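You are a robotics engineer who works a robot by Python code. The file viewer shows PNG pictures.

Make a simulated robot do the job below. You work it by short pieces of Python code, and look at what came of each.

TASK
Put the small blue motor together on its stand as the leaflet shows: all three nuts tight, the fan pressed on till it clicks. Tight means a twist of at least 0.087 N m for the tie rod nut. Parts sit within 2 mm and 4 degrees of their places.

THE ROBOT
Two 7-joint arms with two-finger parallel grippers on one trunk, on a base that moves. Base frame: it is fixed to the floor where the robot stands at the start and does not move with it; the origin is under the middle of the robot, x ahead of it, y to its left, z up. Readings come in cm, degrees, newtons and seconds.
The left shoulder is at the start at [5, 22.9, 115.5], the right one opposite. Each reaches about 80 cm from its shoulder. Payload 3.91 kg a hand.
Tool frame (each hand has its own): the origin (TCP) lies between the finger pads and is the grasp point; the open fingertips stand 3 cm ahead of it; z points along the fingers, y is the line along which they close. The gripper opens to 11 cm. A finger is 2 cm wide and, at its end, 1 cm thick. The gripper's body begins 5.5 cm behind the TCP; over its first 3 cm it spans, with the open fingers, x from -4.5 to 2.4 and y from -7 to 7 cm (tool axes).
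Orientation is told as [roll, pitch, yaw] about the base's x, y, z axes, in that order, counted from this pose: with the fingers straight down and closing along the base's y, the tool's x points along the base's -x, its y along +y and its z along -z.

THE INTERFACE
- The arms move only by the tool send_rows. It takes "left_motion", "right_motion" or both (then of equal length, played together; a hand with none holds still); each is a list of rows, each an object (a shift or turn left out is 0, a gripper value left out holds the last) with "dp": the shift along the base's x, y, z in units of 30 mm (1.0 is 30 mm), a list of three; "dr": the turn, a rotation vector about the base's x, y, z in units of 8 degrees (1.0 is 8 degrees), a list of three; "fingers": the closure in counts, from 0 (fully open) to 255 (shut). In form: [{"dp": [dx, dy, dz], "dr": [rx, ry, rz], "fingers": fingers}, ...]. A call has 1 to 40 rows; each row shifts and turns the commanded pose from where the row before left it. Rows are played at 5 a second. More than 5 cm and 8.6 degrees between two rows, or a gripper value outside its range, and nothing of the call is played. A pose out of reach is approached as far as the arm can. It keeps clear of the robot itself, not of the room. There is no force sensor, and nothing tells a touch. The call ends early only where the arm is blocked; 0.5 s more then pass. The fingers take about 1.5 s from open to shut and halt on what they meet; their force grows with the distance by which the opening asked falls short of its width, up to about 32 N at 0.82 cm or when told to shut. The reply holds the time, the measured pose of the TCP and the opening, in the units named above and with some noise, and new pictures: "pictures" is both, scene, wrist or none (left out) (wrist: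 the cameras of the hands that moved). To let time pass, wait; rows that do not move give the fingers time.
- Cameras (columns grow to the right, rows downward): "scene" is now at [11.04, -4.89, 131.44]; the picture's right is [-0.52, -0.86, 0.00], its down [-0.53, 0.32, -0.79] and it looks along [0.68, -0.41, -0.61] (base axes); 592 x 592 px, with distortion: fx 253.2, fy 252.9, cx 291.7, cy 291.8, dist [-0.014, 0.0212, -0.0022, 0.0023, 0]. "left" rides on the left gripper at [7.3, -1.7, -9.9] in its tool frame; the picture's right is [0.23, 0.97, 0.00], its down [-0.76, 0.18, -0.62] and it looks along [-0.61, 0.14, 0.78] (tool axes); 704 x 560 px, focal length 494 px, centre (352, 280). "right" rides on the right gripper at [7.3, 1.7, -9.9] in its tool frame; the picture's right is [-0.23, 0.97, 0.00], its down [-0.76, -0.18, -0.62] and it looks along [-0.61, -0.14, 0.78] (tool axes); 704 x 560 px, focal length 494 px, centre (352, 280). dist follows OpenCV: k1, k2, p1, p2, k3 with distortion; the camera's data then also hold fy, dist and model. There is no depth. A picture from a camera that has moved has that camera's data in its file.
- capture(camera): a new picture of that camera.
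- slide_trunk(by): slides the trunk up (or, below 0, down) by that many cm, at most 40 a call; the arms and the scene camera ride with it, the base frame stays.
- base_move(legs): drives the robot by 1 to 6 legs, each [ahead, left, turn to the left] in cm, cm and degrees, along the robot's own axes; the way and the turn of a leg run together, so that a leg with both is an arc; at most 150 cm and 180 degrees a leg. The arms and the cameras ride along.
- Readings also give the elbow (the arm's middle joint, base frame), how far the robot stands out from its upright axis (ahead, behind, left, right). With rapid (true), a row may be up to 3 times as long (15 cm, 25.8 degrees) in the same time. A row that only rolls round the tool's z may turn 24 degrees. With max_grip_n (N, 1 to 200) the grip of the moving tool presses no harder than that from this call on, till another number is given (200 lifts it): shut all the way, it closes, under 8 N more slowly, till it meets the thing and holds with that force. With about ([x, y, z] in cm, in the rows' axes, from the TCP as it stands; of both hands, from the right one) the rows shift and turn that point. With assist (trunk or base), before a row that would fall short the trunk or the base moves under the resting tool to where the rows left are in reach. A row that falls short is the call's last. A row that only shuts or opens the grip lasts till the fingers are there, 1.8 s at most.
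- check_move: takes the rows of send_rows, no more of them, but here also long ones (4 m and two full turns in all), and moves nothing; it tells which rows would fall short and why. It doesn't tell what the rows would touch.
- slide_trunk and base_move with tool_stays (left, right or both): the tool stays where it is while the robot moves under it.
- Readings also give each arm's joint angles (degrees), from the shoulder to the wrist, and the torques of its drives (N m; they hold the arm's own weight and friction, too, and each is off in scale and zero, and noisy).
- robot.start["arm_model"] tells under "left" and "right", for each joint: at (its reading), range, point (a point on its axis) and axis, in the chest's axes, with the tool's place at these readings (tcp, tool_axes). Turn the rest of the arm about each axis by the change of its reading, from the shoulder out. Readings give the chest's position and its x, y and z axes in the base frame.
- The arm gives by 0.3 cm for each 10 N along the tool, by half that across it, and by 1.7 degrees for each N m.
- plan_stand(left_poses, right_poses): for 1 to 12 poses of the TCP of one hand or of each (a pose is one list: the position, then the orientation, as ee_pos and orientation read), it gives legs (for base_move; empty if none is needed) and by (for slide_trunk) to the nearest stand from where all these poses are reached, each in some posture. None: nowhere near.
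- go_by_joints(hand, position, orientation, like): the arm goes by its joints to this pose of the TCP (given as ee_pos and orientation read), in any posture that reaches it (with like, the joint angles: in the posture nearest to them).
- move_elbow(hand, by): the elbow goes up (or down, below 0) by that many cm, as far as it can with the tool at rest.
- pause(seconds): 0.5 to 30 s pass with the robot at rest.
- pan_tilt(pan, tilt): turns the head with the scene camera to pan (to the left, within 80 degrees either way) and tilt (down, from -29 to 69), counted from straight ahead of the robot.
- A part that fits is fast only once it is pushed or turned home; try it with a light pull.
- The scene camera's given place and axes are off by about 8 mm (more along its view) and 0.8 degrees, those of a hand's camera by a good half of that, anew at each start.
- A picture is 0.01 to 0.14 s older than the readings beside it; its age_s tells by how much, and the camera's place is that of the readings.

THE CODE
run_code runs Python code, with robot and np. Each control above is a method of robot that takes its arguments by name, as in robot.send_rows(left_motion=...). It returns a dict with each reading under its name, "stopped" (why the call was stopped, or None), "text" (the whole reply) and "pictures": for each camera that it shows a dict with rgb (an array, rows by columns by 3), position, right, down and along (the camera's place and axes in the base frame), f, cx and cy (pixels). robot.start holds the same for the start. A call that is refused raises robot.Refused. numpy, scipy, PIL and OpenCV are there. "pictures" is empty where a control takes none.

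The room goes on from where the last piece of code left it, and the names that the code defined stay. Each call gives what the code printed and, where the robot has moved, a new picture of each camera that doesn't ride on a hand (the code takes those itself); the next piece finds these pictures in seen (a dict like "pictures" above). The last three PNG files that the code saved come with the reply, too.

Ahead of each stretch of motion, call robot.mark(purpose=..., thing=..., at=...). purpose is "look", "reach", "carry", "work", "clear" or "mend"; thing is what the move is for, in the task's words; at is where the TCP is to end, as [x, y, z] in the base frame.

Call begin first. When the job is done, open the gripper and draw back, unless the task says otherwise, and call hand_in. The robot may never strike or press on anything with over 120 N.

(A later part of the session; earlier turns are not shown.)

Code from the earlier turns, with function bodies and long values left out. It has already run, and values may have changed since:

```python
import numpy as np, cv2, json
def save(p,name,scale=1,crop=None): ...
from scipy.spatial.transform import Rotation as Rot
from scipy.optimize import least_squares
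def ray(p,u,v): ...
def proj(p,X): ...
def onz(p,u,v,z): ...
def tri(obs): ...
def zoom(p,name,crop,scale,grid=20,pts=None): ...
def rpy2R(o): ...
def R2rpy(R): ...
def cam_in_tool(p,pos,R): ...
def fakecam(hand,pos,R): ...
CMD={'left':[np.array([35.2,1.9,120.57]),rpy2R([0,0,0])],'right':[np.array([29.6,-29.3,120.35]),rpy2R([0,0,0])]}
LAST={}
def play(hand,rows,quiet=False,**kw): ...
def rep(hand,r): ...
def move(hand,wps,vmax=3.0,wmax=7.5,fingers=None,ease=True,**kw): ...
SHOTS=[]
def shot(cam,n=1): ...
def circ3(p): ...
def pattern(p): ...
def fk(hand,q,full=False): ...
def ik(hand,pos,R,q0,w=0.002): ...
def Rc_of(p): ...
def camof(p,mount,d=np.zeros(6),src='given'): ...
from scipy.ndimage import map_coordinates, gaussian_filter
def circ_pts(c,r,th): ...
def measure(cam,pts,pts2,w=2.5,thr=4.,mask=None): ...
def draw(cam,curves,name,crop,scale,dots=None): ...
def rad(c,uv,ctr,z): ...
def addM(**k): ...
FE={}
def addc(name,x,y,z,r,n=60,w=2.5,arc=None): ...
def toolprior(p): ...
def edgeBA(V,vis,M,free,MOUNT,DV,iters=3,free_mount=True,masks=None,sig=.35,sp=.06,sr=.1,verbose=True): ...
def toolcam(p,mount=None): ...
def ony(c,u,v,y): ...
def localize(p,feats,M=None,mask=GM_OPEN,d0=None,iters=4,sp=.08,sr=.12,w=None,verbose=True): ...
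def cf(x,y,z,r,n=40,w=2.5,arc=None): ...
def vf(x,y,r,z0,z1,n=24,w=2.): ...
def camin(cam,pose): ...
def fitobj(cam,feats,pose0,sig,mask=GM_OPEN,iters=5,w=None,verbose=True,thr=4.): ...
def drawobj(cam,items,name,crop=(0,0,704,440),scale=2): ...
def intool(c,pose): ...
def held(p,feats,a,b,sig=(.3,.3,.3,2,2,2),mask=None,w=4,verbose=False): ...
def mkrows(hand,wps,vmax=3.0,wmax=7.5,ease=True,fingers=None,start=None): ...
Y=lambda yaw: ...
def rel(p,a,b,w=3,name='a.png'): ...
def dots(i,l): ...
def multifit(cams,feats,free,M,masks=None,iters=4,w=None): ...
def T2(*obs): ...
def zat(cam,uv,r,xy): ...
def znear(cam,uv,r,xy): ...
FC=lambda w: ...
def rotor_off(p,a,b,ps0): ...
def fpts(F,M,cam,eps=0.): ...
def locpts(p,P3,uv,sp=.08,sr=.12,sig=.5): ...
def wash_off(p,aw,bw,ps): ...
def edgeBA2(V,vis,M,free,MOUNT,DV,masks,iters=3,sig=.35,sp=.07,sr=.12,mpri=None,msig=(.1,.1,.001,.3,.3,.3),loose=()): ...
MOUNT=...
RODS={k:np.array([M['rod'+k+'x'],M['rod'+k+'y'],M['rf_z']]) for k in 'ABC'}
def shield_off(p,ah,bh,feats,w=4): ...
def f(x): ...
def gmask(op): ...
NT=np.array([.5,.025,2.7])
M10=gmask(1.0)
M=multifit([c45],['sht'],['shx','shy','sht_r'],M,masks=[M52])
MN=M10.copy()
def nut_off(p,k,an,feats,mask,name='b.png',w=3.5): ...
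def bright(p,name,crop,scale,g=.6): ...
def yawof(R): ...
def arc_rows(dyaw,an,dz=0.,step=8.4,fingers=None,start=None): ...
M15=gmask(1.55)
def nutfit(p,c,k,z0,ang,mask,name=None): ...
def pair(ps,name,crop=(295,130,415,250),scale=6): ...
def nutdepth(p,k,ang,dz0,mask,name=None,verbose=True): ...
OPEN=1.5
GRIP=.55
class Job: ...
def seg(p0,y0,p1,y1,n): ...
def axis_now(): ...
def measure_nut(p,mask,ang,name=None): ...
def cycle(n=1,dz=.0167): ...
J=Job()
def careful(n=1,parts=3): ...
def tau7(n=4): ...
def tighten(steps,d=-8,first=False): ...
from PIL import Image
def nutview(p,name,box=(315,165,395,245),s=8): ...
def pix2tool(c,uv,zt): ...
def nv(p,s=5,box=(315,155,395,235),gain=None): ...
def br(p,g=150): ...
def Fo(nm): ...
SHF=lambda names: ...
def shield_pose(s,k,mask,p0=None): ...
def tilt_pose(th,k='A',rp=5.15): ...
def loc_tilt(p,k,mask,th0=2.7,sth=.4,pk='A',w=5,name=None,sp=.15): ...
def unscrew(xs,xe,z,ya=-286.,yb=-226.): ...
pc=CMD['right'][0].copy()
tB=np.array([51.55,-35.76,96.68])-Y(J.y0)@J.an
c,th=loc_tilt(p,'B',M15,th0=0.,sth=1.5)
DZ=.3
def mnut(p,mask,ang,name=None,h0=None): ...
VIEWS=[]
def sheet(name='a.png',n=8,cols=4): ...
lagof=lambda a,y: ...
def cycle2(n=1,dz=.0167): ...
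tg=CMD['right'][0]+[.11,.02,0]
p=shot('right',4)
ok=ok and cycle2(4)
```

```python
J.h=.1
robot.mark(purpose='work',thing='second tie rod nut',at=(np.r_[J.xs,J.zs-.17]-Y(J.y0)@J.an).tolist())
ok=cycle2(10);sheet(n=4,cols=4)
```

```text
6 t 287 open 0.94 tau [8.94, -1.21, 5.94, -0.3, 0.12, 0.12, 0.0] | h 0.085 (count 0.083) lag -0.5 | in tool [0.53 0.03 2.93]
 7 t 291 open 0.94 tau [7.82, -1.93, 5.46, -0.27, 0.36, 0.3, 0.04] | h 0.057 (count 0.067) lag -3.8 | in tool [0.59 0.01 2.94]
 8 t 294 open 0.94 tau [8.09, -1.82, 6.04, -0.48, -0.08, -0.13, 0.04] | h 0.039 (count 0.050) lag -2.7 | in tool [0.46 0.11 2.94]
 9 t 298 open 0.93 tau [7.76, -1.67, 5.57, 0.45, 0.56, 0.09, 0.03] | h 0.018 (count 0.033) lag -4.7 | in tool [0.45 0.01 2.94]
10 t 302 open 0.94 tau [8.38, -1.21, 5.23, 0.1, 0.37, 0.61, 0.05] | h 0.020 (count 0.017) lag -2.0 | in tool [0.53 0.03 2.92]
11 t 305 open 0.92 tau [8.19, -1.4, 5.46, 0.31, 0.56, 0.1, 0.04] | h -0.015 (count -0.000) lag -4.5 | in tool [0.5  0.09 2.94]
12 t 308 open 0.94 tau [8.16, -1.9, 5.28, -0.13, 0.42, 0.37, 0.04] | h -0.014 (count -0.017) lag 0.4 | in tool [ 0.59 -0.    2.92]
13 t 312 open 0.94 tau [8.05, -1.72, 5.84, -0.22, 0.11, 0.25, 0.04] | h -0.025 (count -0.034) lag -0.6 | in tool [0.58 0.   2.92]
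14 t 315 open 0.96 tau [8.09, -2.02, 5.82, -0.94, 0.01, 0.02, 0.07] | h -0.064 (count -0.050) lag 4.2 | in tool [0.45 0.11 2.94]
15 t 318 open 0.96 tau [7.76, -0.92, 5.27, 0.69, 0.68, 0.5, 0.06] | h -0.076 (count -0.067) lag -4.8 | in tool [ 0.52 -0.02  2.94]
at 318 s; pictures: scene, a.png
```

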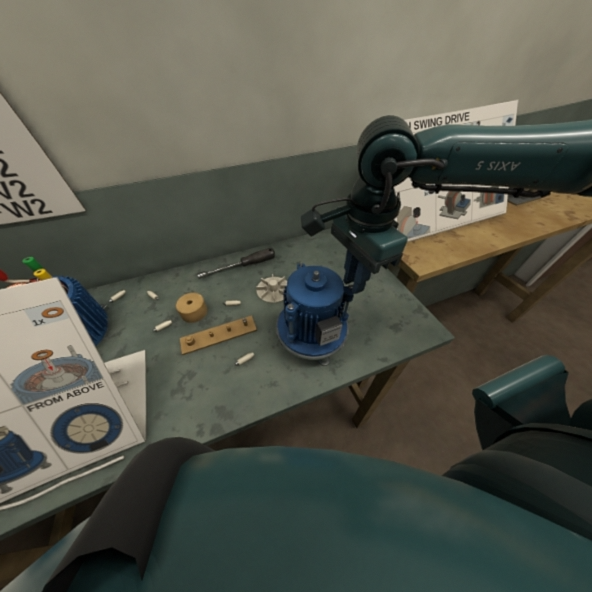

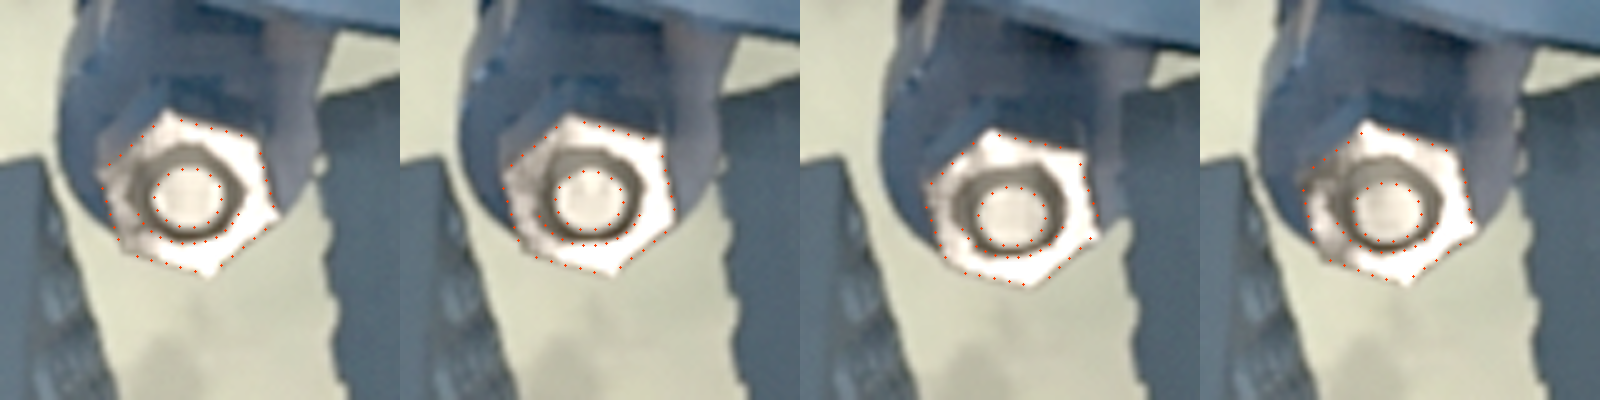

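```python
robot.mark(purpose='work',thing='second tie rod nut',at=(np.r_[J.xs,max(J.zs-.15,J.zmin)]-Y(J.y0)@J.an).tolist())
ok=cycle2(9);sheet(n=4,cols=4)
c,th=loc_tilt(SHOTS[-1],'B',M15,th0=0.,sth=1.5,pk='B')
```

```text
16 t 322 open 0.95 tau [8.14, -1.92, 5.43, -0.63, 0.22, 0.41, 0.04] | h -0.082 (count -0.084) lag -4.7 | in tool [0.54 0.05 2.92]
17 t 325 open 0.91 tau [9.22, -2.58, 6.42, -0.3, 0.24, -0.17, 0.04] | h -0.098 (count -0.100) lag 4.1 | in tool [0.53 0.06 2.92]
18 t 328 open 0.93 tau [8.61, -1.76, 5.55, 0.29, 0.43, -0.2, 0.06] | h -0.097 (count -0.117) lag -0.6 | in tool [0.49 0.01 2.91]
19 t 332 open 0.93 tau [7.73, -1.69, 5.76, 0.45, 0.39, -0.1, 0.01] | h -0.116 (count -0.134) lag -0.3 | in tool [0.56 0.07 2.91]
20 t 336 open 0.94 tau [8.06, -2.29, 5.9, -0.64, 0.09, 0.05, -0.03] | h -0.155 (count -0.150) lag 5.4 | in tool [0.43 0.03 2.93]
21 t 339 open 0.97 tau [7.97, -1.53, 5.71, -0.37, 0.27, -0.11, 0.01] | h -0.147 (count -0.167) lag 1.9 | in tool [0.5  0.02 2.91]
22 t 342 open 0.94 tau [7.87, -1.71, 5.65, -0.19, 0.16, -0.04, 0.04] | h -0.159 (count -0.184) lag -1.2 | in tool [ 0.5  -0.04  2.9 ]
23 t 346 open 0.94 tau [7.85, -2.21, 5.84, -0.48, 0.3, 0.14, 0.01] | h -0.209 (count -0.201) lag 4.8 | in tool [ 0.53 -0.    2.93]
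24 t 349 open 0.54 tau [7.96, -1.68, 5.56, -0.45, 0.39, -0.14, -0.03] | h -0.271 (count -0.217) lag 4.3 | in tool [0.58 0.08 2.98]
tilt 0.46 med 0.34 tool [ 51.419 -36.193  99.726] true-cmd [-0.126 -0.065  0.565]
at 349 s; pictures: scene, a.png
```

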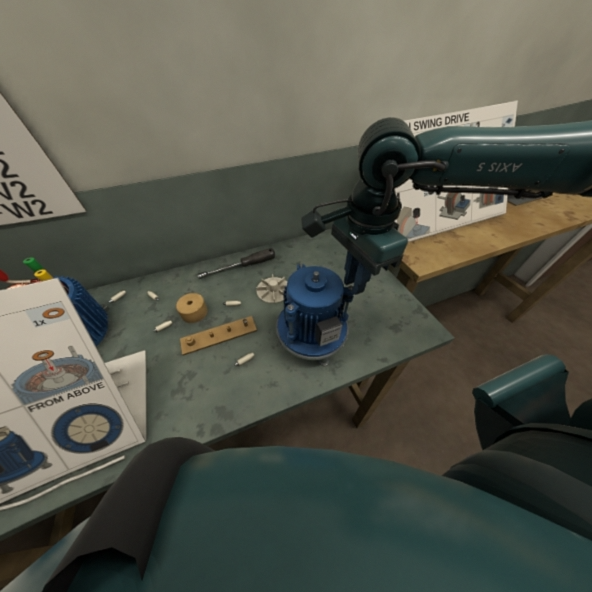

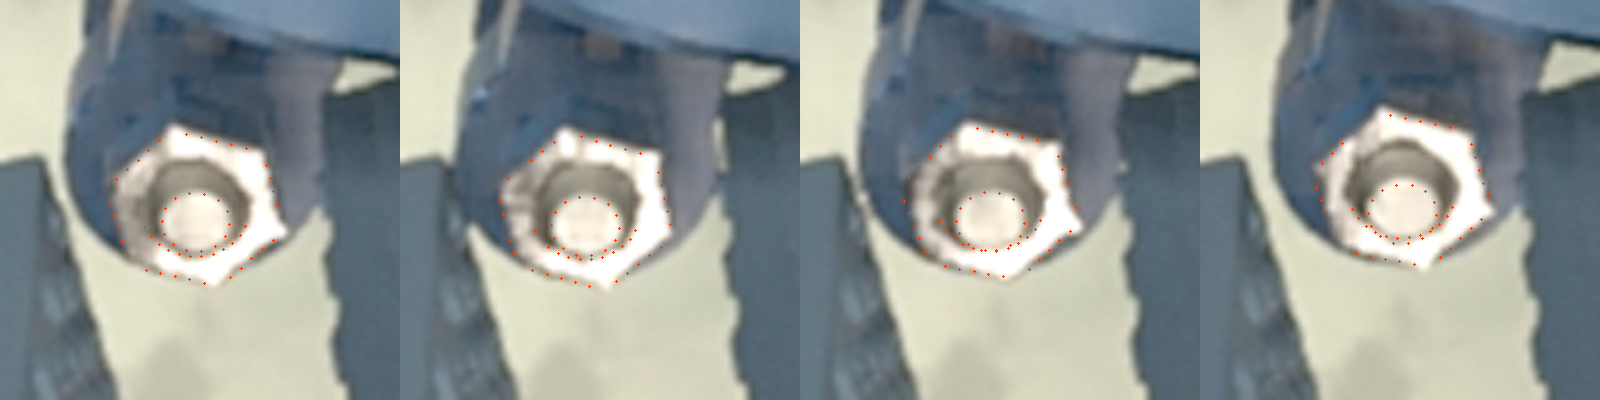

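```python
n=len(SHOTS)
for i in list(range(n-24,n-4,3))+list(range(n-4,n)):
    print(i,SHOTS[i]['cmd'][0][2].round(3),end=' ');c,th=loc_tilt(SHOTS[i],'B',M15,th0=0.,sth=.02,pk='B',sp=.3)
    print('    prior-cmd',(camof(SHOTS[i],MOUNT,toolprior(SHOTS[i]))['tool'][0]-SHOTS[i]['cmd'][0]))
print(LAST['r']['text'])
p=shot('right',6);Image.fromarray(br(p)).save('b.png')
c,th=loc_tilt(p,'B',M15,th0=0.,sth=.02,pk='B',sp=.3)
c2=dict(c);c2['rgb']=br(c)
draw(c2,[fpts(FE[n],M,c) for n in ['qd','qc','qb','qlB','rodfB']],'c.png',(180,0,680,260),3)
```

```text
142 99.505 tilt 0.00 med 0.20 tool [ 51.442 -36.256  99.833] true-cmd [-0.027 -0.018  0.328]
    prior-cmd [-0.094 -0.011  0.164]
145 99.495 tilt 0.00 med 0.20 tool [ 51.424 -36.317  99.774] true-cmd [-0.042 -0.068  0.279]
    prior-cmd [-0.153 -0.031  0.102]
148 99.445 tilt 0.00 med 0.19 tool [ 51.477 -36.271  99.829] true-cmd [-0.021 -0.072  0.384]
    prior-cmd [-0.081 -0.09   0.161]
151 99.395 tilt -0.00 med 0.19 tool [ 51.477 -36.17   99.868] true-cmd [-0.038  0.031  0.473]
    prior-cmd [-0.131 -0.021  0.267]
154 99.345 tilt 0.00 med 0.17 tool [ 51.503 -36.205  99.842] true-cmd [-0.032 -0.038  0.497]
    prior-cmd [-0.048  0.009  0.256]
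157 99.295 tilt 0.00 med 0.21 tool [ 51.486 -36.112  99.855] true-cmd [-0.055  0.038  0.56 ]
    prior-cmd [-0.105  0.01   0.34 ]
160 99.245 tilt 0.00 med 0.21 tool [ 51.465 -36.132  99.781] true-cmd [-0.095  0.004  0.537]
    prior-cmd [-0.11  -0.021  0.28 ]
162 99.211 tilt 0.00 med 0.21 tool [ 51.527 -36.093  99.74 ] true-cmd [-0.046  0.051  0.529]
    prior-cmd [-0.116  0.1    0.316]
163 99.195 tilt 0.00 med 0.19 tool [ 51.578 -36.089  99.758] true-cmd [0.006 0.053 0.563]
    prior-cmd [-0.043  0.054  0.285]
164 99.178 tilt 0.00 med 0.17 tool [ 51.548 -36.113  99.761] true-cmd [-0.004  0.026  0.583]
    prior-cmd [-0.124 -0.002  0.25 ]
165 99.161 tilt 0.00 med 0.20 tool [ 51.438 -36.155  99.771] true-cmd [-0.108 -0.027  0.61 ]
    prior-cmd [-0.177 -0.034  0.326]
time: 348.8
left_ee_pos: [56.49, 21.61, 118.93]
left_orientation: [-0.2, -27.0, -38.3]
left_opening: 11.0
left_joint angles: [129.2, 91.4, -73.9, 132.9, -60.8, 104.1, -153.4]
left_joint torques: [3.86, -7.18, 5.13, -3.78, -0.2, -0.32, 0.0]
left_elbow: [41.41, 48.38, 116.42]
right_ee_pos: [51.36, -36.29, 99.78]
right_orientation: [0.1, 0.1, -100.1]
right_opening: 1.5
right_joint angles: [103.6, 65.0, -98.1, 124.8, -83.0, 90.1, -34.9]
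right_joint torques: [8.27, -1.39, 5.78, -0.84, -0.07, -0.15, -0.03]
right_elbow: [28.76, -55.92, 118.35]
right joints allow a turn about the tool's z of: [200.0, -130.0]
trunk travel left (down, up): [-37.0, 13.3]
robot x, y, heading: [22.24, -2.78, -14.6]
stands out: [42.3, 29.5, 60.2, 56.5]
chest position: [22.32, -2.67, 115.23]
chest axes: [[0.9687, -0.2484, 0.0001], [0.2484, 0.9687, 0.0], [-0.0001, 0.0, 1.0]]
head pan, tilt: [-22.0, 48.0]
tilt 0.00 med 0.20 tool [ 51.438 -36.155  99.771] true-cmd [-0.107 -0.027  0.61 ]
at 349 s; pictures: b.png, c.png
```

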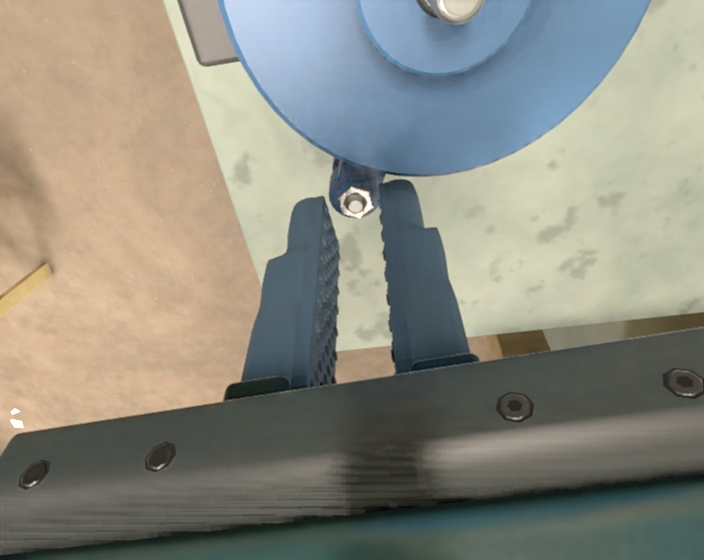

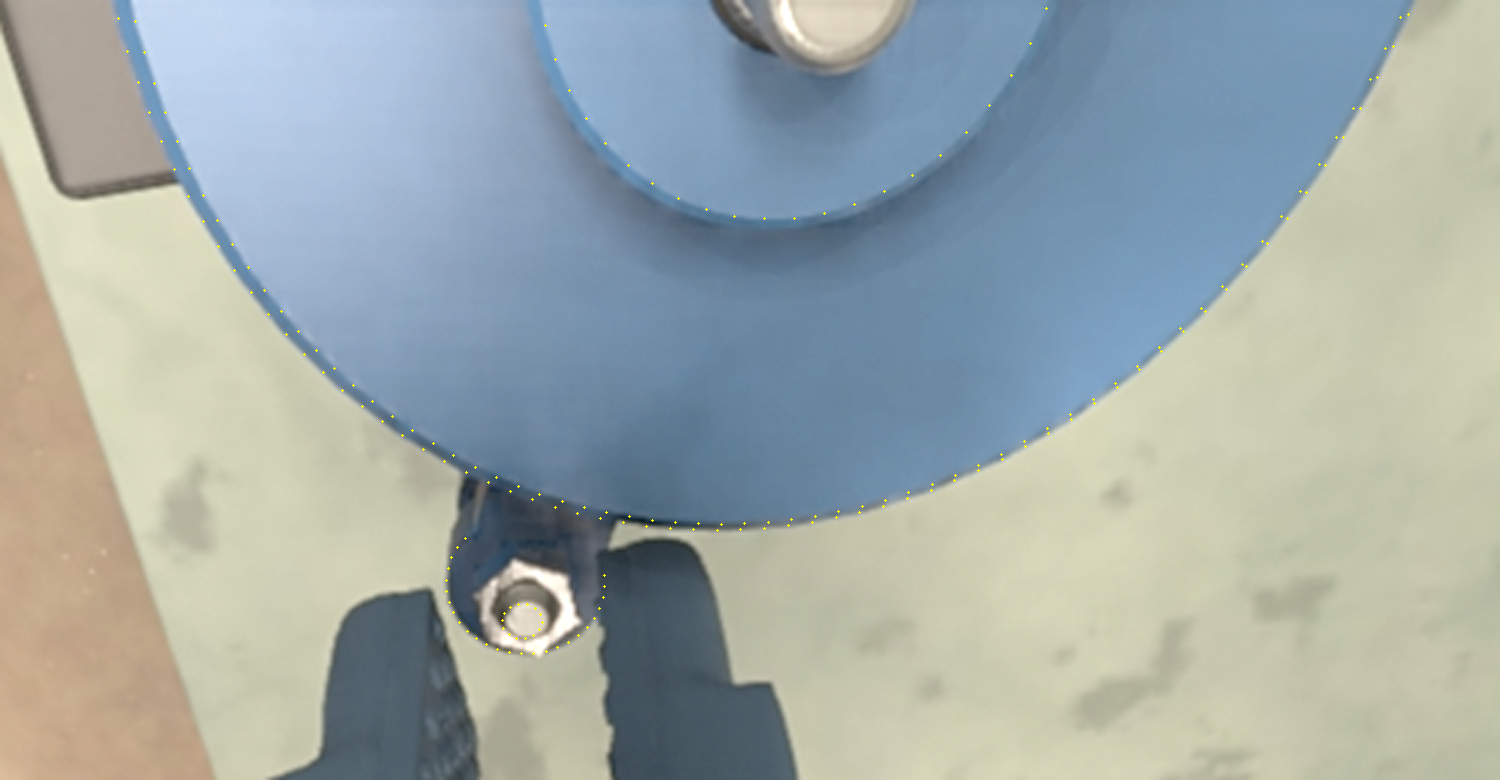

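```python
DZ=.6
print(mnut(p,M15,54))
tg=CMD['right'][0]+[0.02,0,-.33]
robot.mark(purpose='work',thing='second tie rod nut',at=(tg+[0,0,DZ]).tolist())
r=move('right',[(tg,None)],vmax=.2,ease=False)
def sync(p,mask,k=None):
    global DZ
    import io,contextlib
    with contextlib.redirect_stdout(io.StringIO()):
        c,th=loc_tilt(p,k or J.k,mask,th0=0.,sth=.02,pk=k or J.k,sp=.3)
    DZ=c['tool'][0][2]-p['cmd'][0][2];return c['tool'][0]
p=shot('right',5);print(sync(p,M15),DZ);print(mnut(p,M15,54),axis_now());sheet(n=2,cols=2)
```

```text
(np.float64(-0.21381663901701053), np.float64(48.142171831386094), array([0.444, 0.054, 3.223]))
t 349.4 cmd [ 51.565 -36.128  98.831] [   0.    0. -100.] | meas [51.37, -36.29, 99.57] [0.2, 0.1, -100.2] open 1.5 
   q [103.3, 64.9, -98.3, 124.8, -83.3, 89.7, -34.6] tau [8.41, -1.84, 5.61, -0.69, -0.07, -0.07, 0.04] elb [28.73, -56.16, 118.37] chest [22.33, -2.68, 115.23]
[ 51.521 -36.082  99.523] 0.691484098834664
(np.float64(-0.21332354300237596), np.float64(50.56772679432926), array([ 0.351, -0.013,  2.984])) [ 51.677 -35.64   95.931]
at 349 s; pictures: scene, a.png
```

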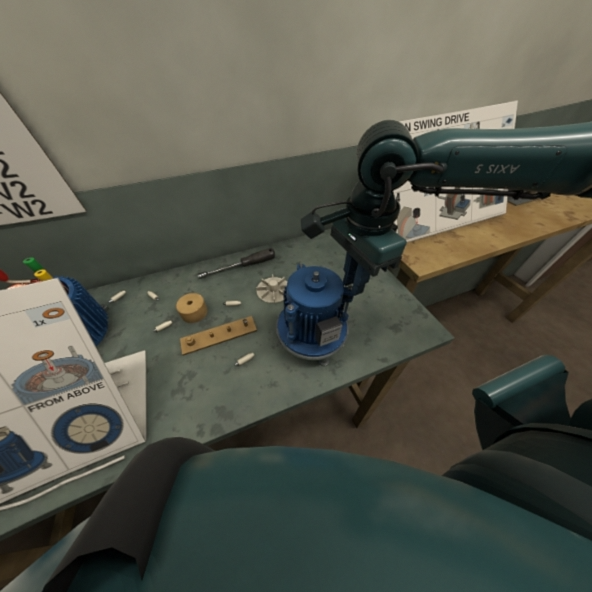

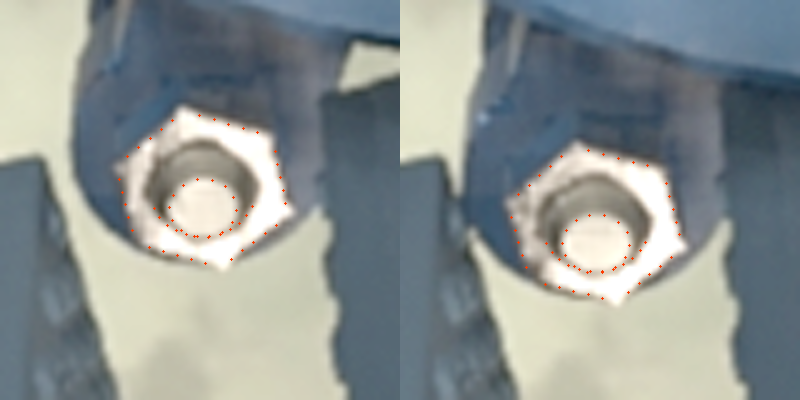

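```python
J.an=np.array([.38,.025,2.9]);J.xs=np.array([51.61,-35.78]);J.zs=axis_now()[2]-.04;J.h=-.21
def firm(steps,xe=None,first=True,tlim=.14):
    """turn at full grip by the listed steps; stop when the nut resists"""
    s0=axis_now();y0=J.y;tot=J.y1-y0
    for i,d in enumerate(steps):
        e=np.r_[s0[:2]+((J.xe if xe is None else xe)-s0[:2])*((J.y+d-y0)/tot),J.zs]
        rows=([{'fingers':255}] if first and i==0 else [])+seg(axis_now(),J.y,e,J.y+d,max(2,int(np.ceil(abs(d)/8))));J.y+=d
        r=play('right',rows,quiet=True);op=r['right_opening'];t=r['right_joint torques']
        pe=shot('right',4);tp=sync(pe,gmask(op));he,ae,ie=mnut(pe,gmask(op),(J.y+90+J.lag)%60);J.lag=lagof(ae,J.y)
        print('yaw %.0f open %.2f tau %s z %.2f | angle %.1f lag %.1f h %.3f'%(J.y,op,t,tp[2],ae,J.lag,he),ie.round(2))
        if t[6]>tlim or op>1.0 or op<.85: return False
    return True
def back(y=None,z=None):
    y=J.y0 if y is None else y
    if z is not None: J.zs=z
    r=play('right',[{'fingers':FC(1.4)}]+seg(axis_now(),J.y,np.r_[J.xs,J.zs],y,4),quiet=True,rapid=True);J.y=y
    p=shot('right',4);tp=sync(p,M15);h,a_,it_=mnut(p,M15,(y+90)%60);J.lag=lagof(a_,y)
    print('back: tau %s z %.2f h %.3f angle %.1f lag %.1f'%(r['right_joint torques'],tp[2],h,a_,J.lag),it_.round(2));return tp,it_
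robot.mark(purpose='work',thing='second tie rod nut',at=(np.r_[J.xe,J.zs+DZ]-Y(J.y1)@J.an).tolist())
VIEWS.clear();J.lag=0
ok=firm([-20,-20,-20]);J.h-=.017
if ok: back()
sheet(n=4)
```

```text
yaw -120 open 0.92 tau [7.37, -1.59, 5.33, 0.16, 0.33, -0.15, 0.08] z 99.51 | angle 29.6 lag -0.4 h -0.197 [0.36 0.02 2.96]
yaw -140 open 0.93 tau [7.1, -1.12, 4.88, 0.18, 0.37, 0.01, 0.24] z 99.50 | angle 11.0 lag 1.0 h -0.200 [0.35 0.02 2.95]
at 352 s; pictures: scene, a.png
```

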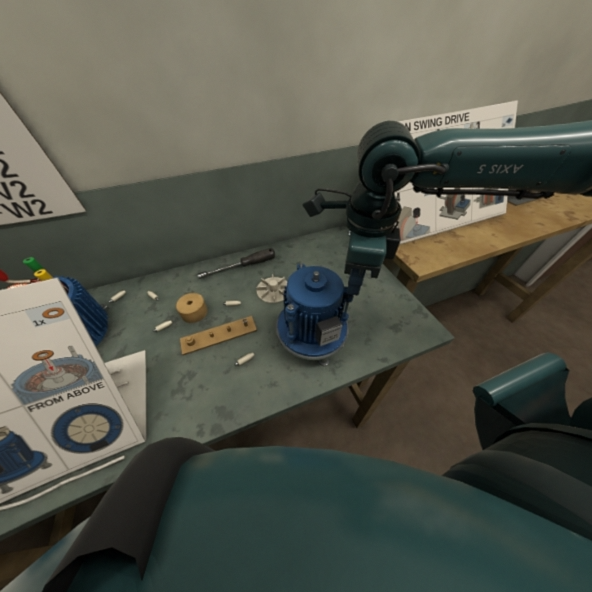

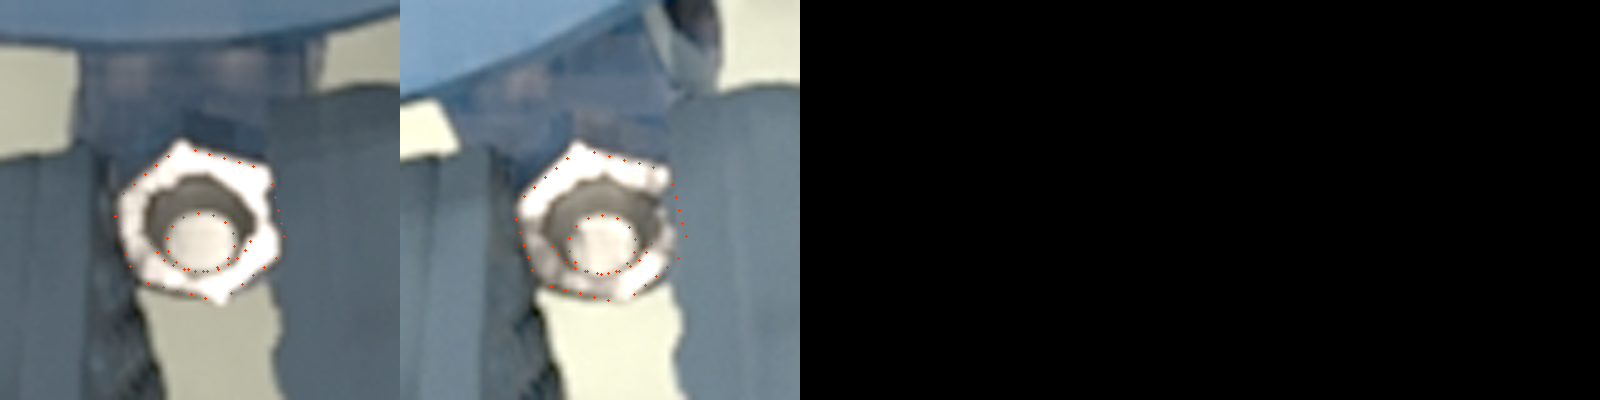

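```python
robot.mark(purpose='work',thing='second tie rod nut',at=(np.r_[J.xe,J.zs+DZ]-Y(J.y-12)@J.an).tolist())
J.zs+=.05
ok=firm([-6,-6],first=False,tlim=.33)
sheet(n=4)
for i in (-1,):
    for k in 'ABC': loc_tilt(SHOTS[i],'B',M10,th0=0.,sth=1.5,pk=k,sp=.3)
```

```text
yaw -146 open 0.94 tau [7.5, -1.53, 5.56, -0.26, 0.68, 0.09, 0.24] z 99.50 | angle 14.9 lag 10.9 h -0.174 [0.33 0.01 2.93]
yaw -152 open 0.95 tau [7.69, -1.98, 5.6, -0.25, 0.49, 0.1, 0.28] z 99.51 | angle 17.9 lag 19.9 h -0.187 [0.34 0.02 2.94]
tilt -0.07 med 0.24 tool [ 51.267 -35.903  99.497] true-cmd [ 0.059 -0.03   0.655]
tilt -0.09 med 0.25 tool [ 51.269 -35.894  99.506] true-cmd [ 0.061 -0.022  0.665]
tilt 0.15 med 0.23 tool [ 51.275 -35.901  99.527] true-cmd [ 0.066 -0.028  0.686]
at 353 s; pictures: scene, a.png
```

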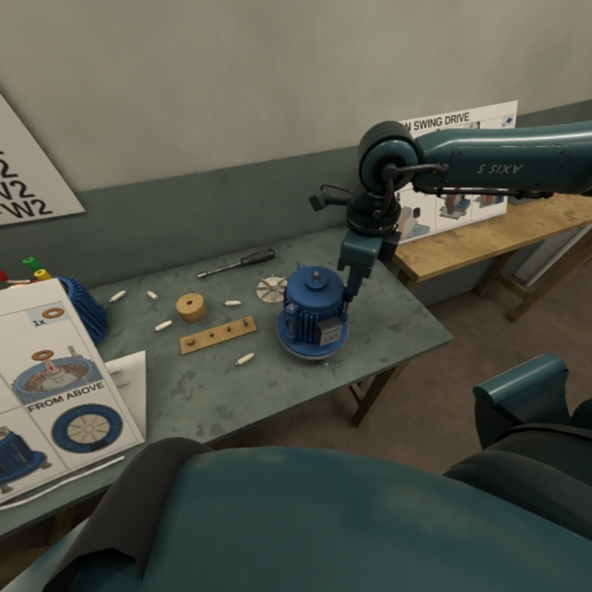

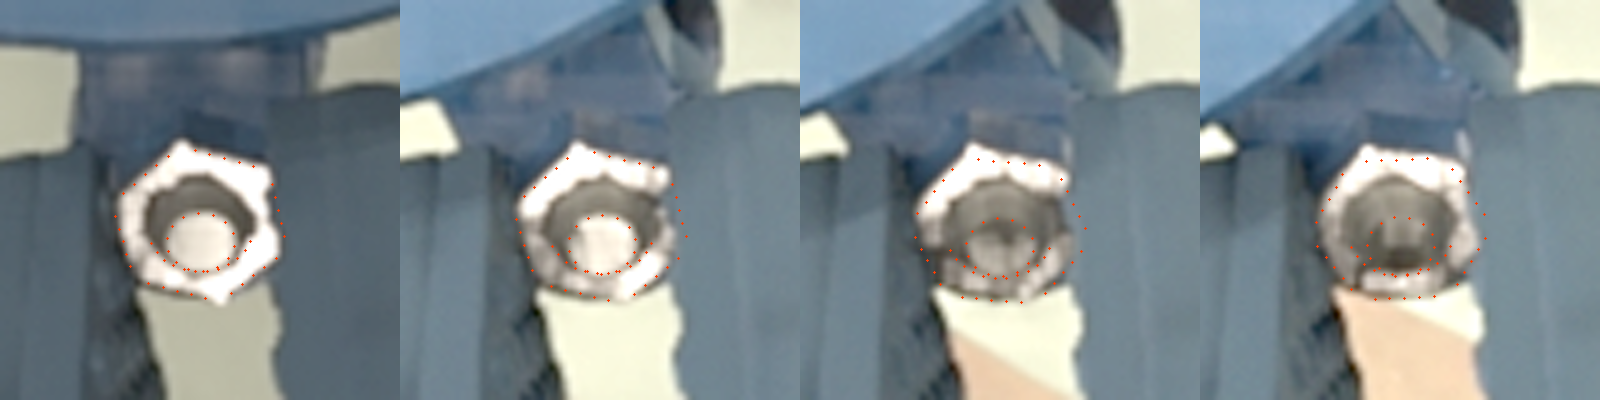

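```python
CMD['right'][0]=CMD['right'][0]+[0,0,.37];DZ-=.37   # bookkeeping only
yaw=-133.8
n3=np.array([M['n3x']+.06,M['n3y']+.08,M['n_z']]);g3=n3-Y(yaw)@NT+[0,0,-.25]
pc=CMD['right'][0].copy()
robot.mark(purpose='clear',thing='second tie rod nut',at=(pc+[0,0,2.9]).tolist())
play('right',[{'fingers':FC(1.4)},{'dp':[0,0,.8/3]},{'dp':[0,0,1.8/3],'fingers':FC(1.6)}],quiet=True)
robot.mark(purpose='reach',thing='third tie rod nut',at=(g3+[0,0,.3]).tolist())
r=move('right',[([52.5,-34.5,104.4],Y(-150),FC(2.4)),([57,-30,105],Y(-146)),([63,-23.5,104],Y(-140)),([66.6,-20.6,99.5],Y(-135)),(g3+[0,0,8],Y(yaw)),(g3+[0,0,3],Y(yaw))],vmax=3.0,wmax=8.0)
p=shot('right',4);c=camof(p,MOUNT,toolprior(p))
NUT2=[{'kind':'h','k':(0,0,0,.93,0),'n':4,'w':2.0},{'kind':'c','k':(0,0,0,.33),'n':20,'w':1.8,'arc':None}]
pose=fitobj(c,NUT2,[*n3,0,0,16.],[.3,.3,.03,.01,.01,3],mask=gmask(r['right_opening']),w=4)
print(pose,intool(c,pose)[0])
drawobj(c,[(NUT2,pose)],'a.png',(300,110,410,210),7)
```

```text
t 358.1 cmd [ 66.813 -20.7    87.577] [   0.     0.  -133.8] | meas [66.78, -20.75, 87.71] [0.1, -0.1, -134.1] open 2.43 
   q [89.9, 21.5, -105.0, 88.8, -89.8, 75.0, 7.0] tau [13.54, 0.49, 6.27, 0.11, -0.1, -0.12, 0.08] elb [47.81, -42.58, 114.44] chest [22.32, -2.61, 115.19]
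fit n 44 med 0.285 pose [ 67.132 -20.367  82.135  -0.      0.     15.657] sd [0.013 0.01  0.029 0.01  0.01  1.845]
[ 67.132 -20.367  82.135  -0.      0.     15.657] [0.509 0.07  5.538]
at 358 s; pictures: scene, a.png
```

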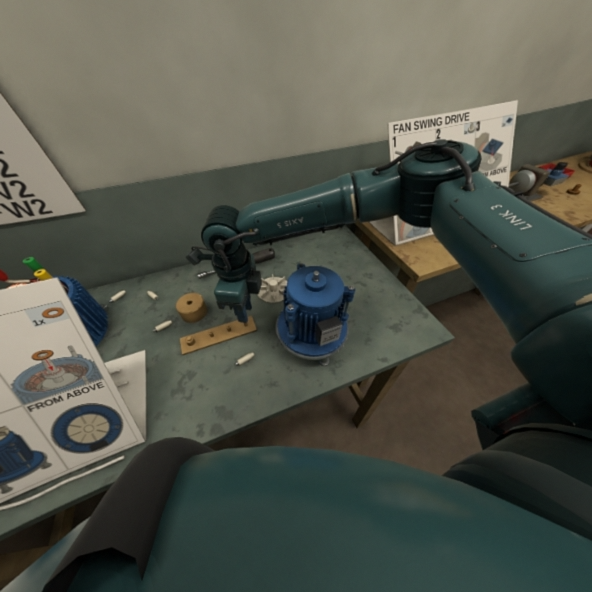

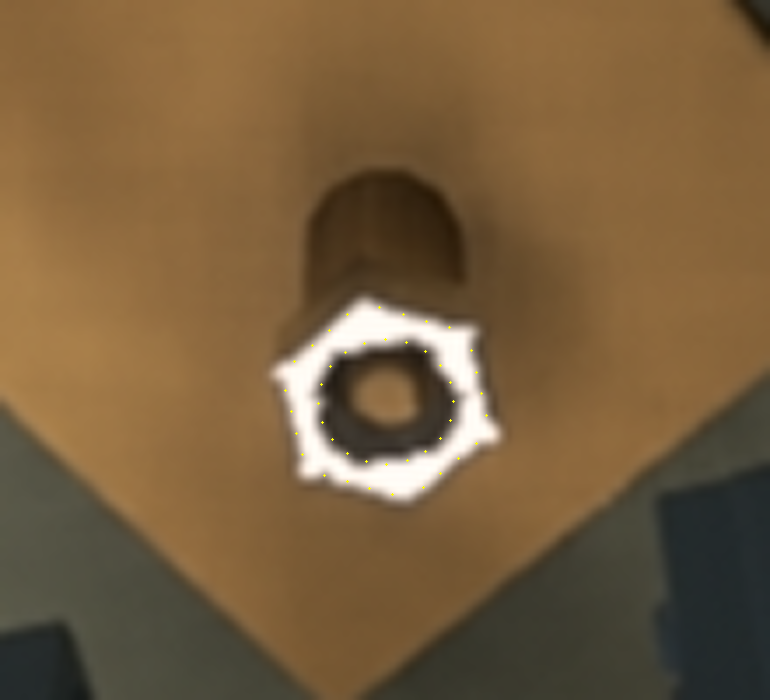

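```python
a,b=intool(c,pose)
d=Y(yaw)@np.array([a[0]-.5,a[1]-.025,2.8]);tg=CMD['right'][0]+d
robot.mark(purpose='reach',thing='third tie rod nut',at=tg.tolist())
r=move('right',[(tg,Y(yaw),FC(1.7))],vmax=1.2)
p=shot('right',4);c=camof(p,MOUNT,toolprior(p))
pose2=fitobj(c,NUT2,[*pose[:3],0,0,16.],[.3,.3,.03,.01,.01,3],mask=gmask(r['right_opening']),w=3)
a,b=intool(c,pose2);print(a)
drawobj(c,[(NUT2,pose2)],'a.png',(300,150,410,250),7)
```

```text
t 359.3 cmd [ 66.853 -20.725  84.777] [   0.     0.  -133.8] | meas [66.72, -20.92, 85.07] [0.1, -0.1, -134.1] open 1.75 
   q [87.2, 20.8, -106.3, 87.1, -91.9, 72.7, 6.7] tau [13.46, -0.52, 6.04, 0.22, -0.11, -0.12, 0.08] elb [47.88, -42.14, 112.96] chest [22.31, -2.61, 115.19]
fit n 44 med 0.246 pose [ 67.166 -20.293  82.13    0.     -0.     15.824] sd [0.015 0.011 0.029 0.01  0.01  1.602]
[0.587 0.063 2.738]
at 359 s; pictures: scene, a.png
```

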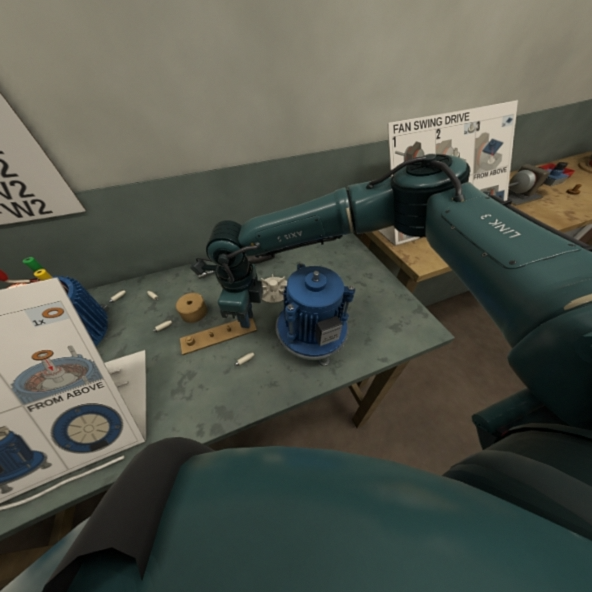

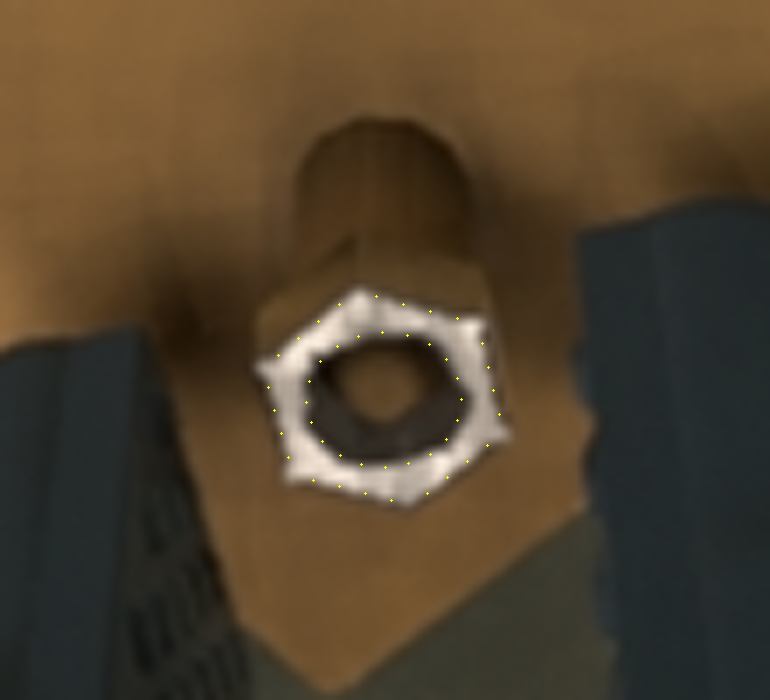

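```python
d=Y(yaw)@np.array([.04,.03,0]);tg=CMD['right'][0]+d
robot.mark(purpose='reach',thing='third tie rod nut',at=tg.tolist())
r=play('right',[{'dp':(d/3).tolist(),'fingers':FC(1.35)},{'fingers':FC(.55)}])
RC=RODS['C'];yC=-14.8+30
ovC=RC+[0.04,0,1.48]-Y(yC)@np.array([.55,.025,2.78])
robot.mark(purpose='carry',thing='third tie rod nut',at=ovC.tolist())
r=move('right',[(tg+[0,0,2.0],Y(yaw))],vmax=1.0)
p=shot('right',4)
an,bn,pose3,c=held(p,NUT2,np.array([.54,.025,2.78]),Y(yaw).T@Rot.from_euler('z',16.,degrees=True).as_matrix(),sig=(.15,.03,.1,1,1,3),mask=gmask(r['right_opening']),w=2.,verbose=True)
print(an,pose3)
drawobj(c,[(NUT2,pose3)],'a.png',(300,150,410,250),7)
```

```text
t 360.2 cmd [ 66.902 -20.717  84.777] [   0.     0.  -133.8] | meas [66.92, -20.78, 85.05] [0.1, -0.1, -134.0] open 0.91 
   q [87.1, 20.6, -106.3, 86.8, -91.9, 72.7, 6.5] tau [13.77, 0.33, 6.41, 0.44, -0.03, -0.05, 0.03] elb [47.63, -41.82, 112.92] chest [22.32, -2.6, 115.19]
t 361.2 cmd [ 66.902 -20.717  86.777] [   0.     0.  -133.8] | meas [66.73, -20.72, 87.12] [0.0, -0.1, -134.1] open 0.91 
   q [89.0, 21.3, -105.1, 88.3, -90.5, 74.6, 6.8] tau [14.16, 0.36, 6.37, 0.06, -0.01, -0.02, 0.04] elb [47.52, -42.33, 114.29] chest [22.32, -2.61, 115.19]
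fit n 32 med 0.246 pose [ 67.252 -20.35   84.076  -0.152  -0.03   15.809] sd [0.032 0.021 0.063 0.908 0.877 2.086]
[0.551 0.04  2.754] [ 67.252 -20.35   84.076  -0.152  -0.03   15.809]
at 361 s; pictures: scene, a.png
```

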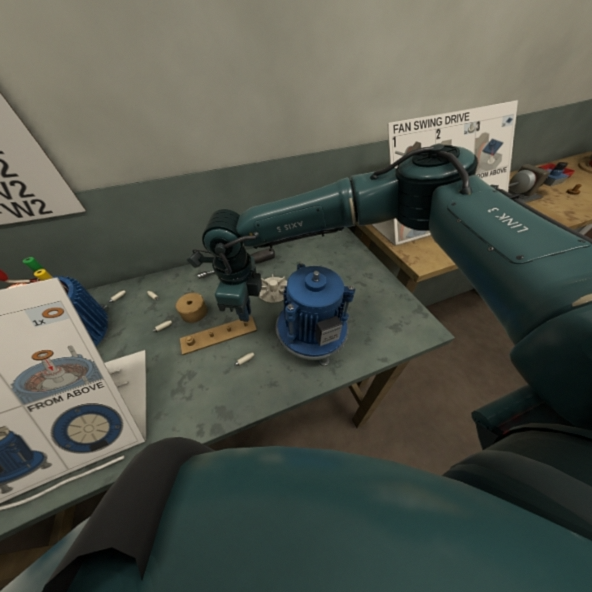

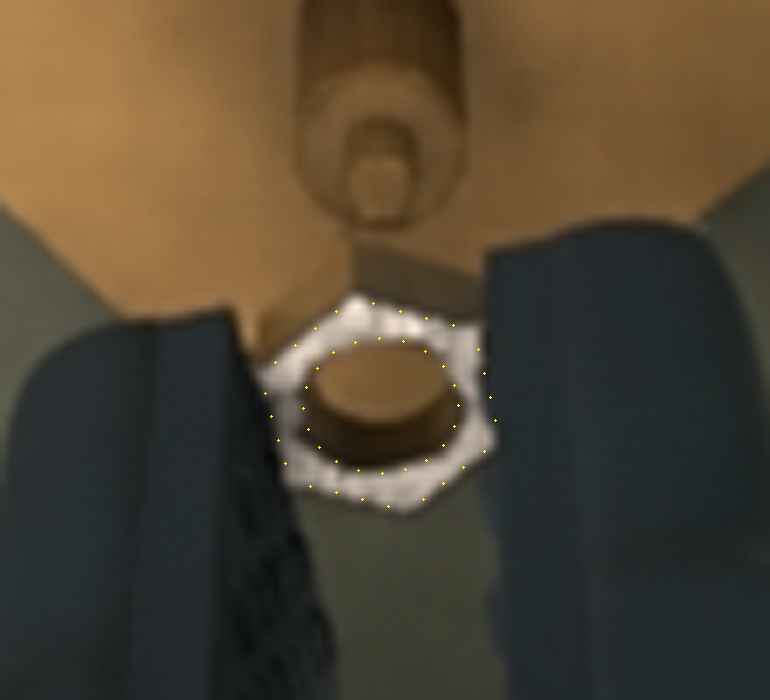

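```python
an=np.array([.535,.037,2.78]);ovC=RC+[0.04,0,1.48]-Y(yC)@an+[0,0,-.3]
wps=[([66.8,-21,95],Y(-126)),([66.2,-24,100.5],Y(-88)),([64.6,-28.8,102.8],Y(-35)),(ovC+[.4,.5,1.7],Y(5)),(ovC,Y(yC))]
rows=mkrows('right',wps,3.0,8.3)
print(robot.check_move(right_motion=rows+[{'dp':[0,0,-.5],'dr':[0,0,6/8]}])['text'][:600])
robot.mark(purpose='carry',thing='third tie rod nut',at=(ovC+[0,0,.3]).tolist())
r=play('right',rows)
p=shot('right',5)
Image.fromarray(br(p)).save('c.png')
def off(p,k,mask,name='b.png'):
    c,th=loc_tilt(p,k,mask,th0=0.,sth=.1,pk=k,sp=.25)
    o=c['tool'][0]+c['tool'][1]@(an+[0,0,.48])-RODS[k];print('nut bottom - tip',o)
    c2=dict(c);c2['rgb']=br(c,120)
    draw(c2,[fpts(FE[n],M,c) for n in ['qd','qc','ql'+k,'rodq'+k]]+[(fpts(FE['rodf'+k],M,c),(255,0,0))],name,(300,130,410,240),8)
    return c,o
c,o=off(p,'C',MN)
```

```text
every row is in reach
t 365.7 cmd [ 62.352 -32.348 100.712] [ 0.   0.  15.2] | meas [62.27, -32.35, 101.1] [-0.1, -0.1, 15.2] open 0.91 
   q [96.9, 44.2, -90.5, 101.9, -84.4, 93.2, -151.6] tau [11.85, -0.69, 6.75, -0.27, -0.09, 0.06, -0.01] elb [39.29, -51.49, 118.31] chest [22.34, -2.64, 115.34]
tilt -0.02 med 0.25 tool [ 62.223 -32.355 100.999] true-cmd [-0.129 -0.007  0.287]
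nut bottom - tip [-0.085 -0.005  0.986]
at 366 s; pictures: scene, c.png, b.png
```

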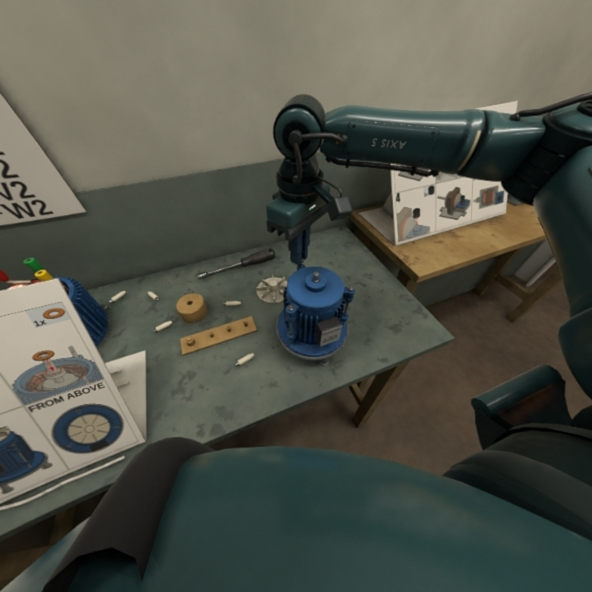

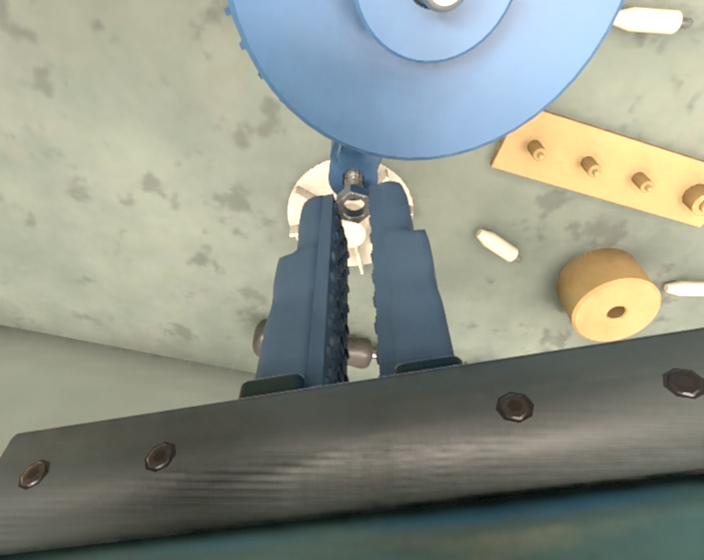

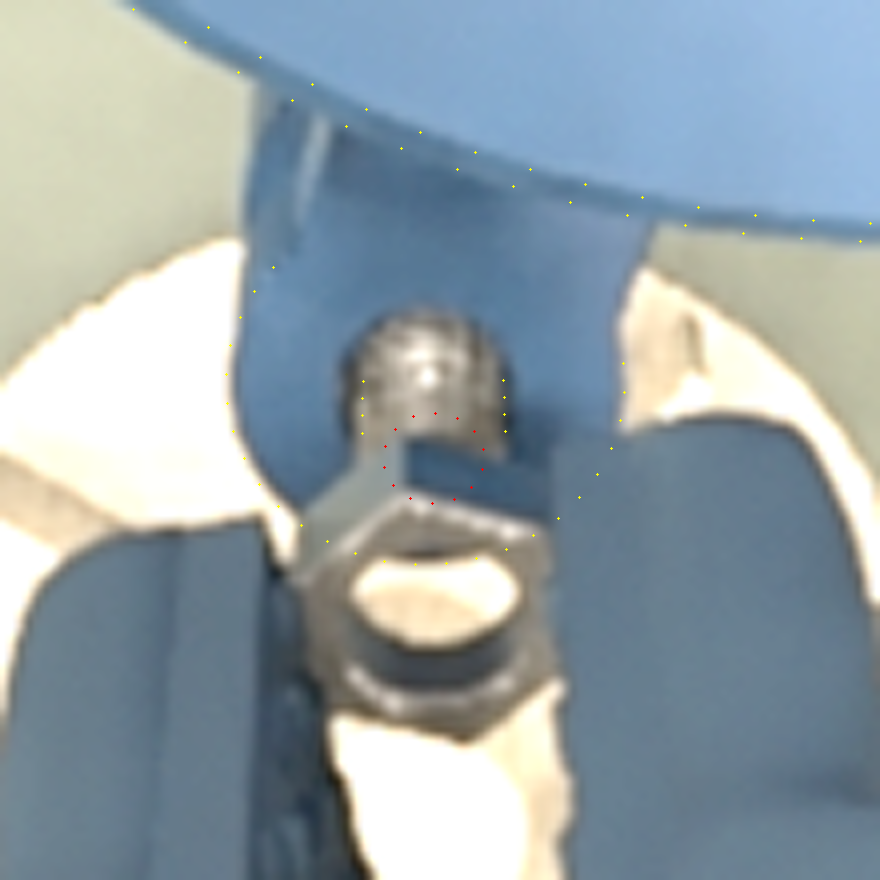

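```python
tg=CMD['right'][0]+[.1,-.01,-.82]
robot.mark(purpose='carry',thing='third tie rod nut',at=(tg+[0,0,-.1]).tolist())
r=move('right',[(tg,None)],vmax=.35,ease=False)
p=shot('right',5)
c,o=off(p,'C',MN)
```

```text
t 366.7 cmd [ 62.452 -32.358  99.892] [ 0.   0.  15.2] | meas [62.39, -32.31, 100.3] [-0.2, -0.1, 15.1] open 0.91 
   q [96.2, 44.3, -90.8, 101.9, -85.1, 92.6, -151.7] tau [11.86, -0.01, 6.4, -0.06, -0.05, -0.07, 0.03] elb [38.92, -51.43, 117.79] chest [22.33, -2.64, 115.34]
tilt -0.01 med 0.25 tool [ 62.292 -32.416 100.318] true-cmd [-0.161 -0.058  0.426]
nut bottom - tip [-0.021 -0.068  0.306]
at 367 s; pictures: scene, b.png
```

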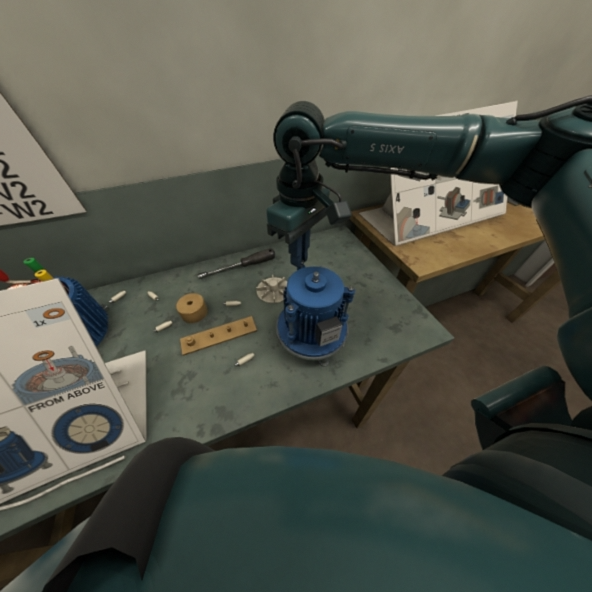

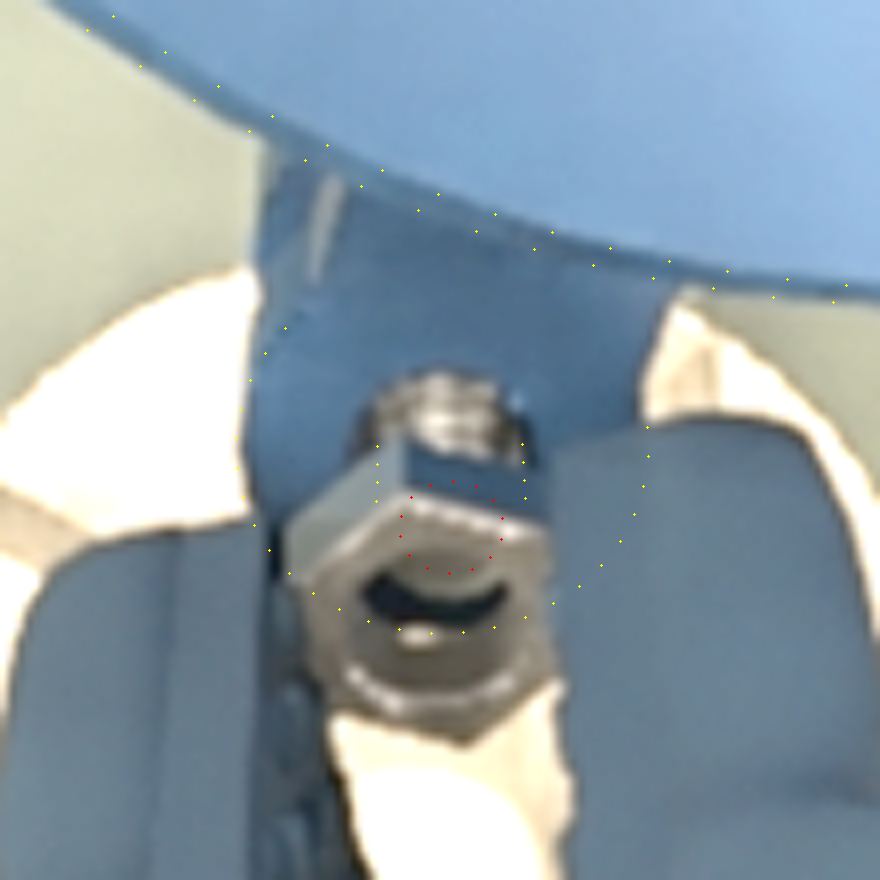

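```python
tg=CMD['right'][0]+[.04,.04,-.58]
robot.mark(purpose='carry',thing='third tie rod nut',at=(tg+[0,0,.4]).tolist())
r=play('right',[{'dp':[.04/3,.04/3,-.16/3]},{'dp':[0,0,-.16/3]},{'dp':[0,0,-.14/3]},{'dp':[0,0,-.12/3]}])
p=shot('right',5)
c,o=off(p,'C',MN)
J.k='C';J.an=an.copy();J.h=.25;J.y=yC;sync(p,MN);VIEWS.clear();print(mnut(p,M10,(yC+90)%60));sheet(n=1,cols=1)
```

```text
t 367.7 cmd [ 62.492 -32.318  99.312] [ 0.   0.  15.2] | meas [62.31, -32.31, 99.79] [-0.2, -0.1, 15.1] open 0.9 
   q [95.7, 44.2, -91.0, 101.9, -85.5, 92.2, -151.6] tau [10.01, -0.28, 5.31, 0.11, -0.05, -0.33, 0.01] elb [39.14, -51.26, 117.68] chest [22.31, -2.64, 115.35]
tilt -0.03 med 0.25 tool [ 62.309 -32.36   99.862] true-cmd [-0.183 -0.043  0.55 ]
nut bottom - tip [-0.004 -0.014 -0.15 ]
(np.float64(0.1139124684558125), np.float64(48.24221672756207), array([0.445, 0.016, 2.995]))
at 368 s; pictures: scene, b.png, a.png
```

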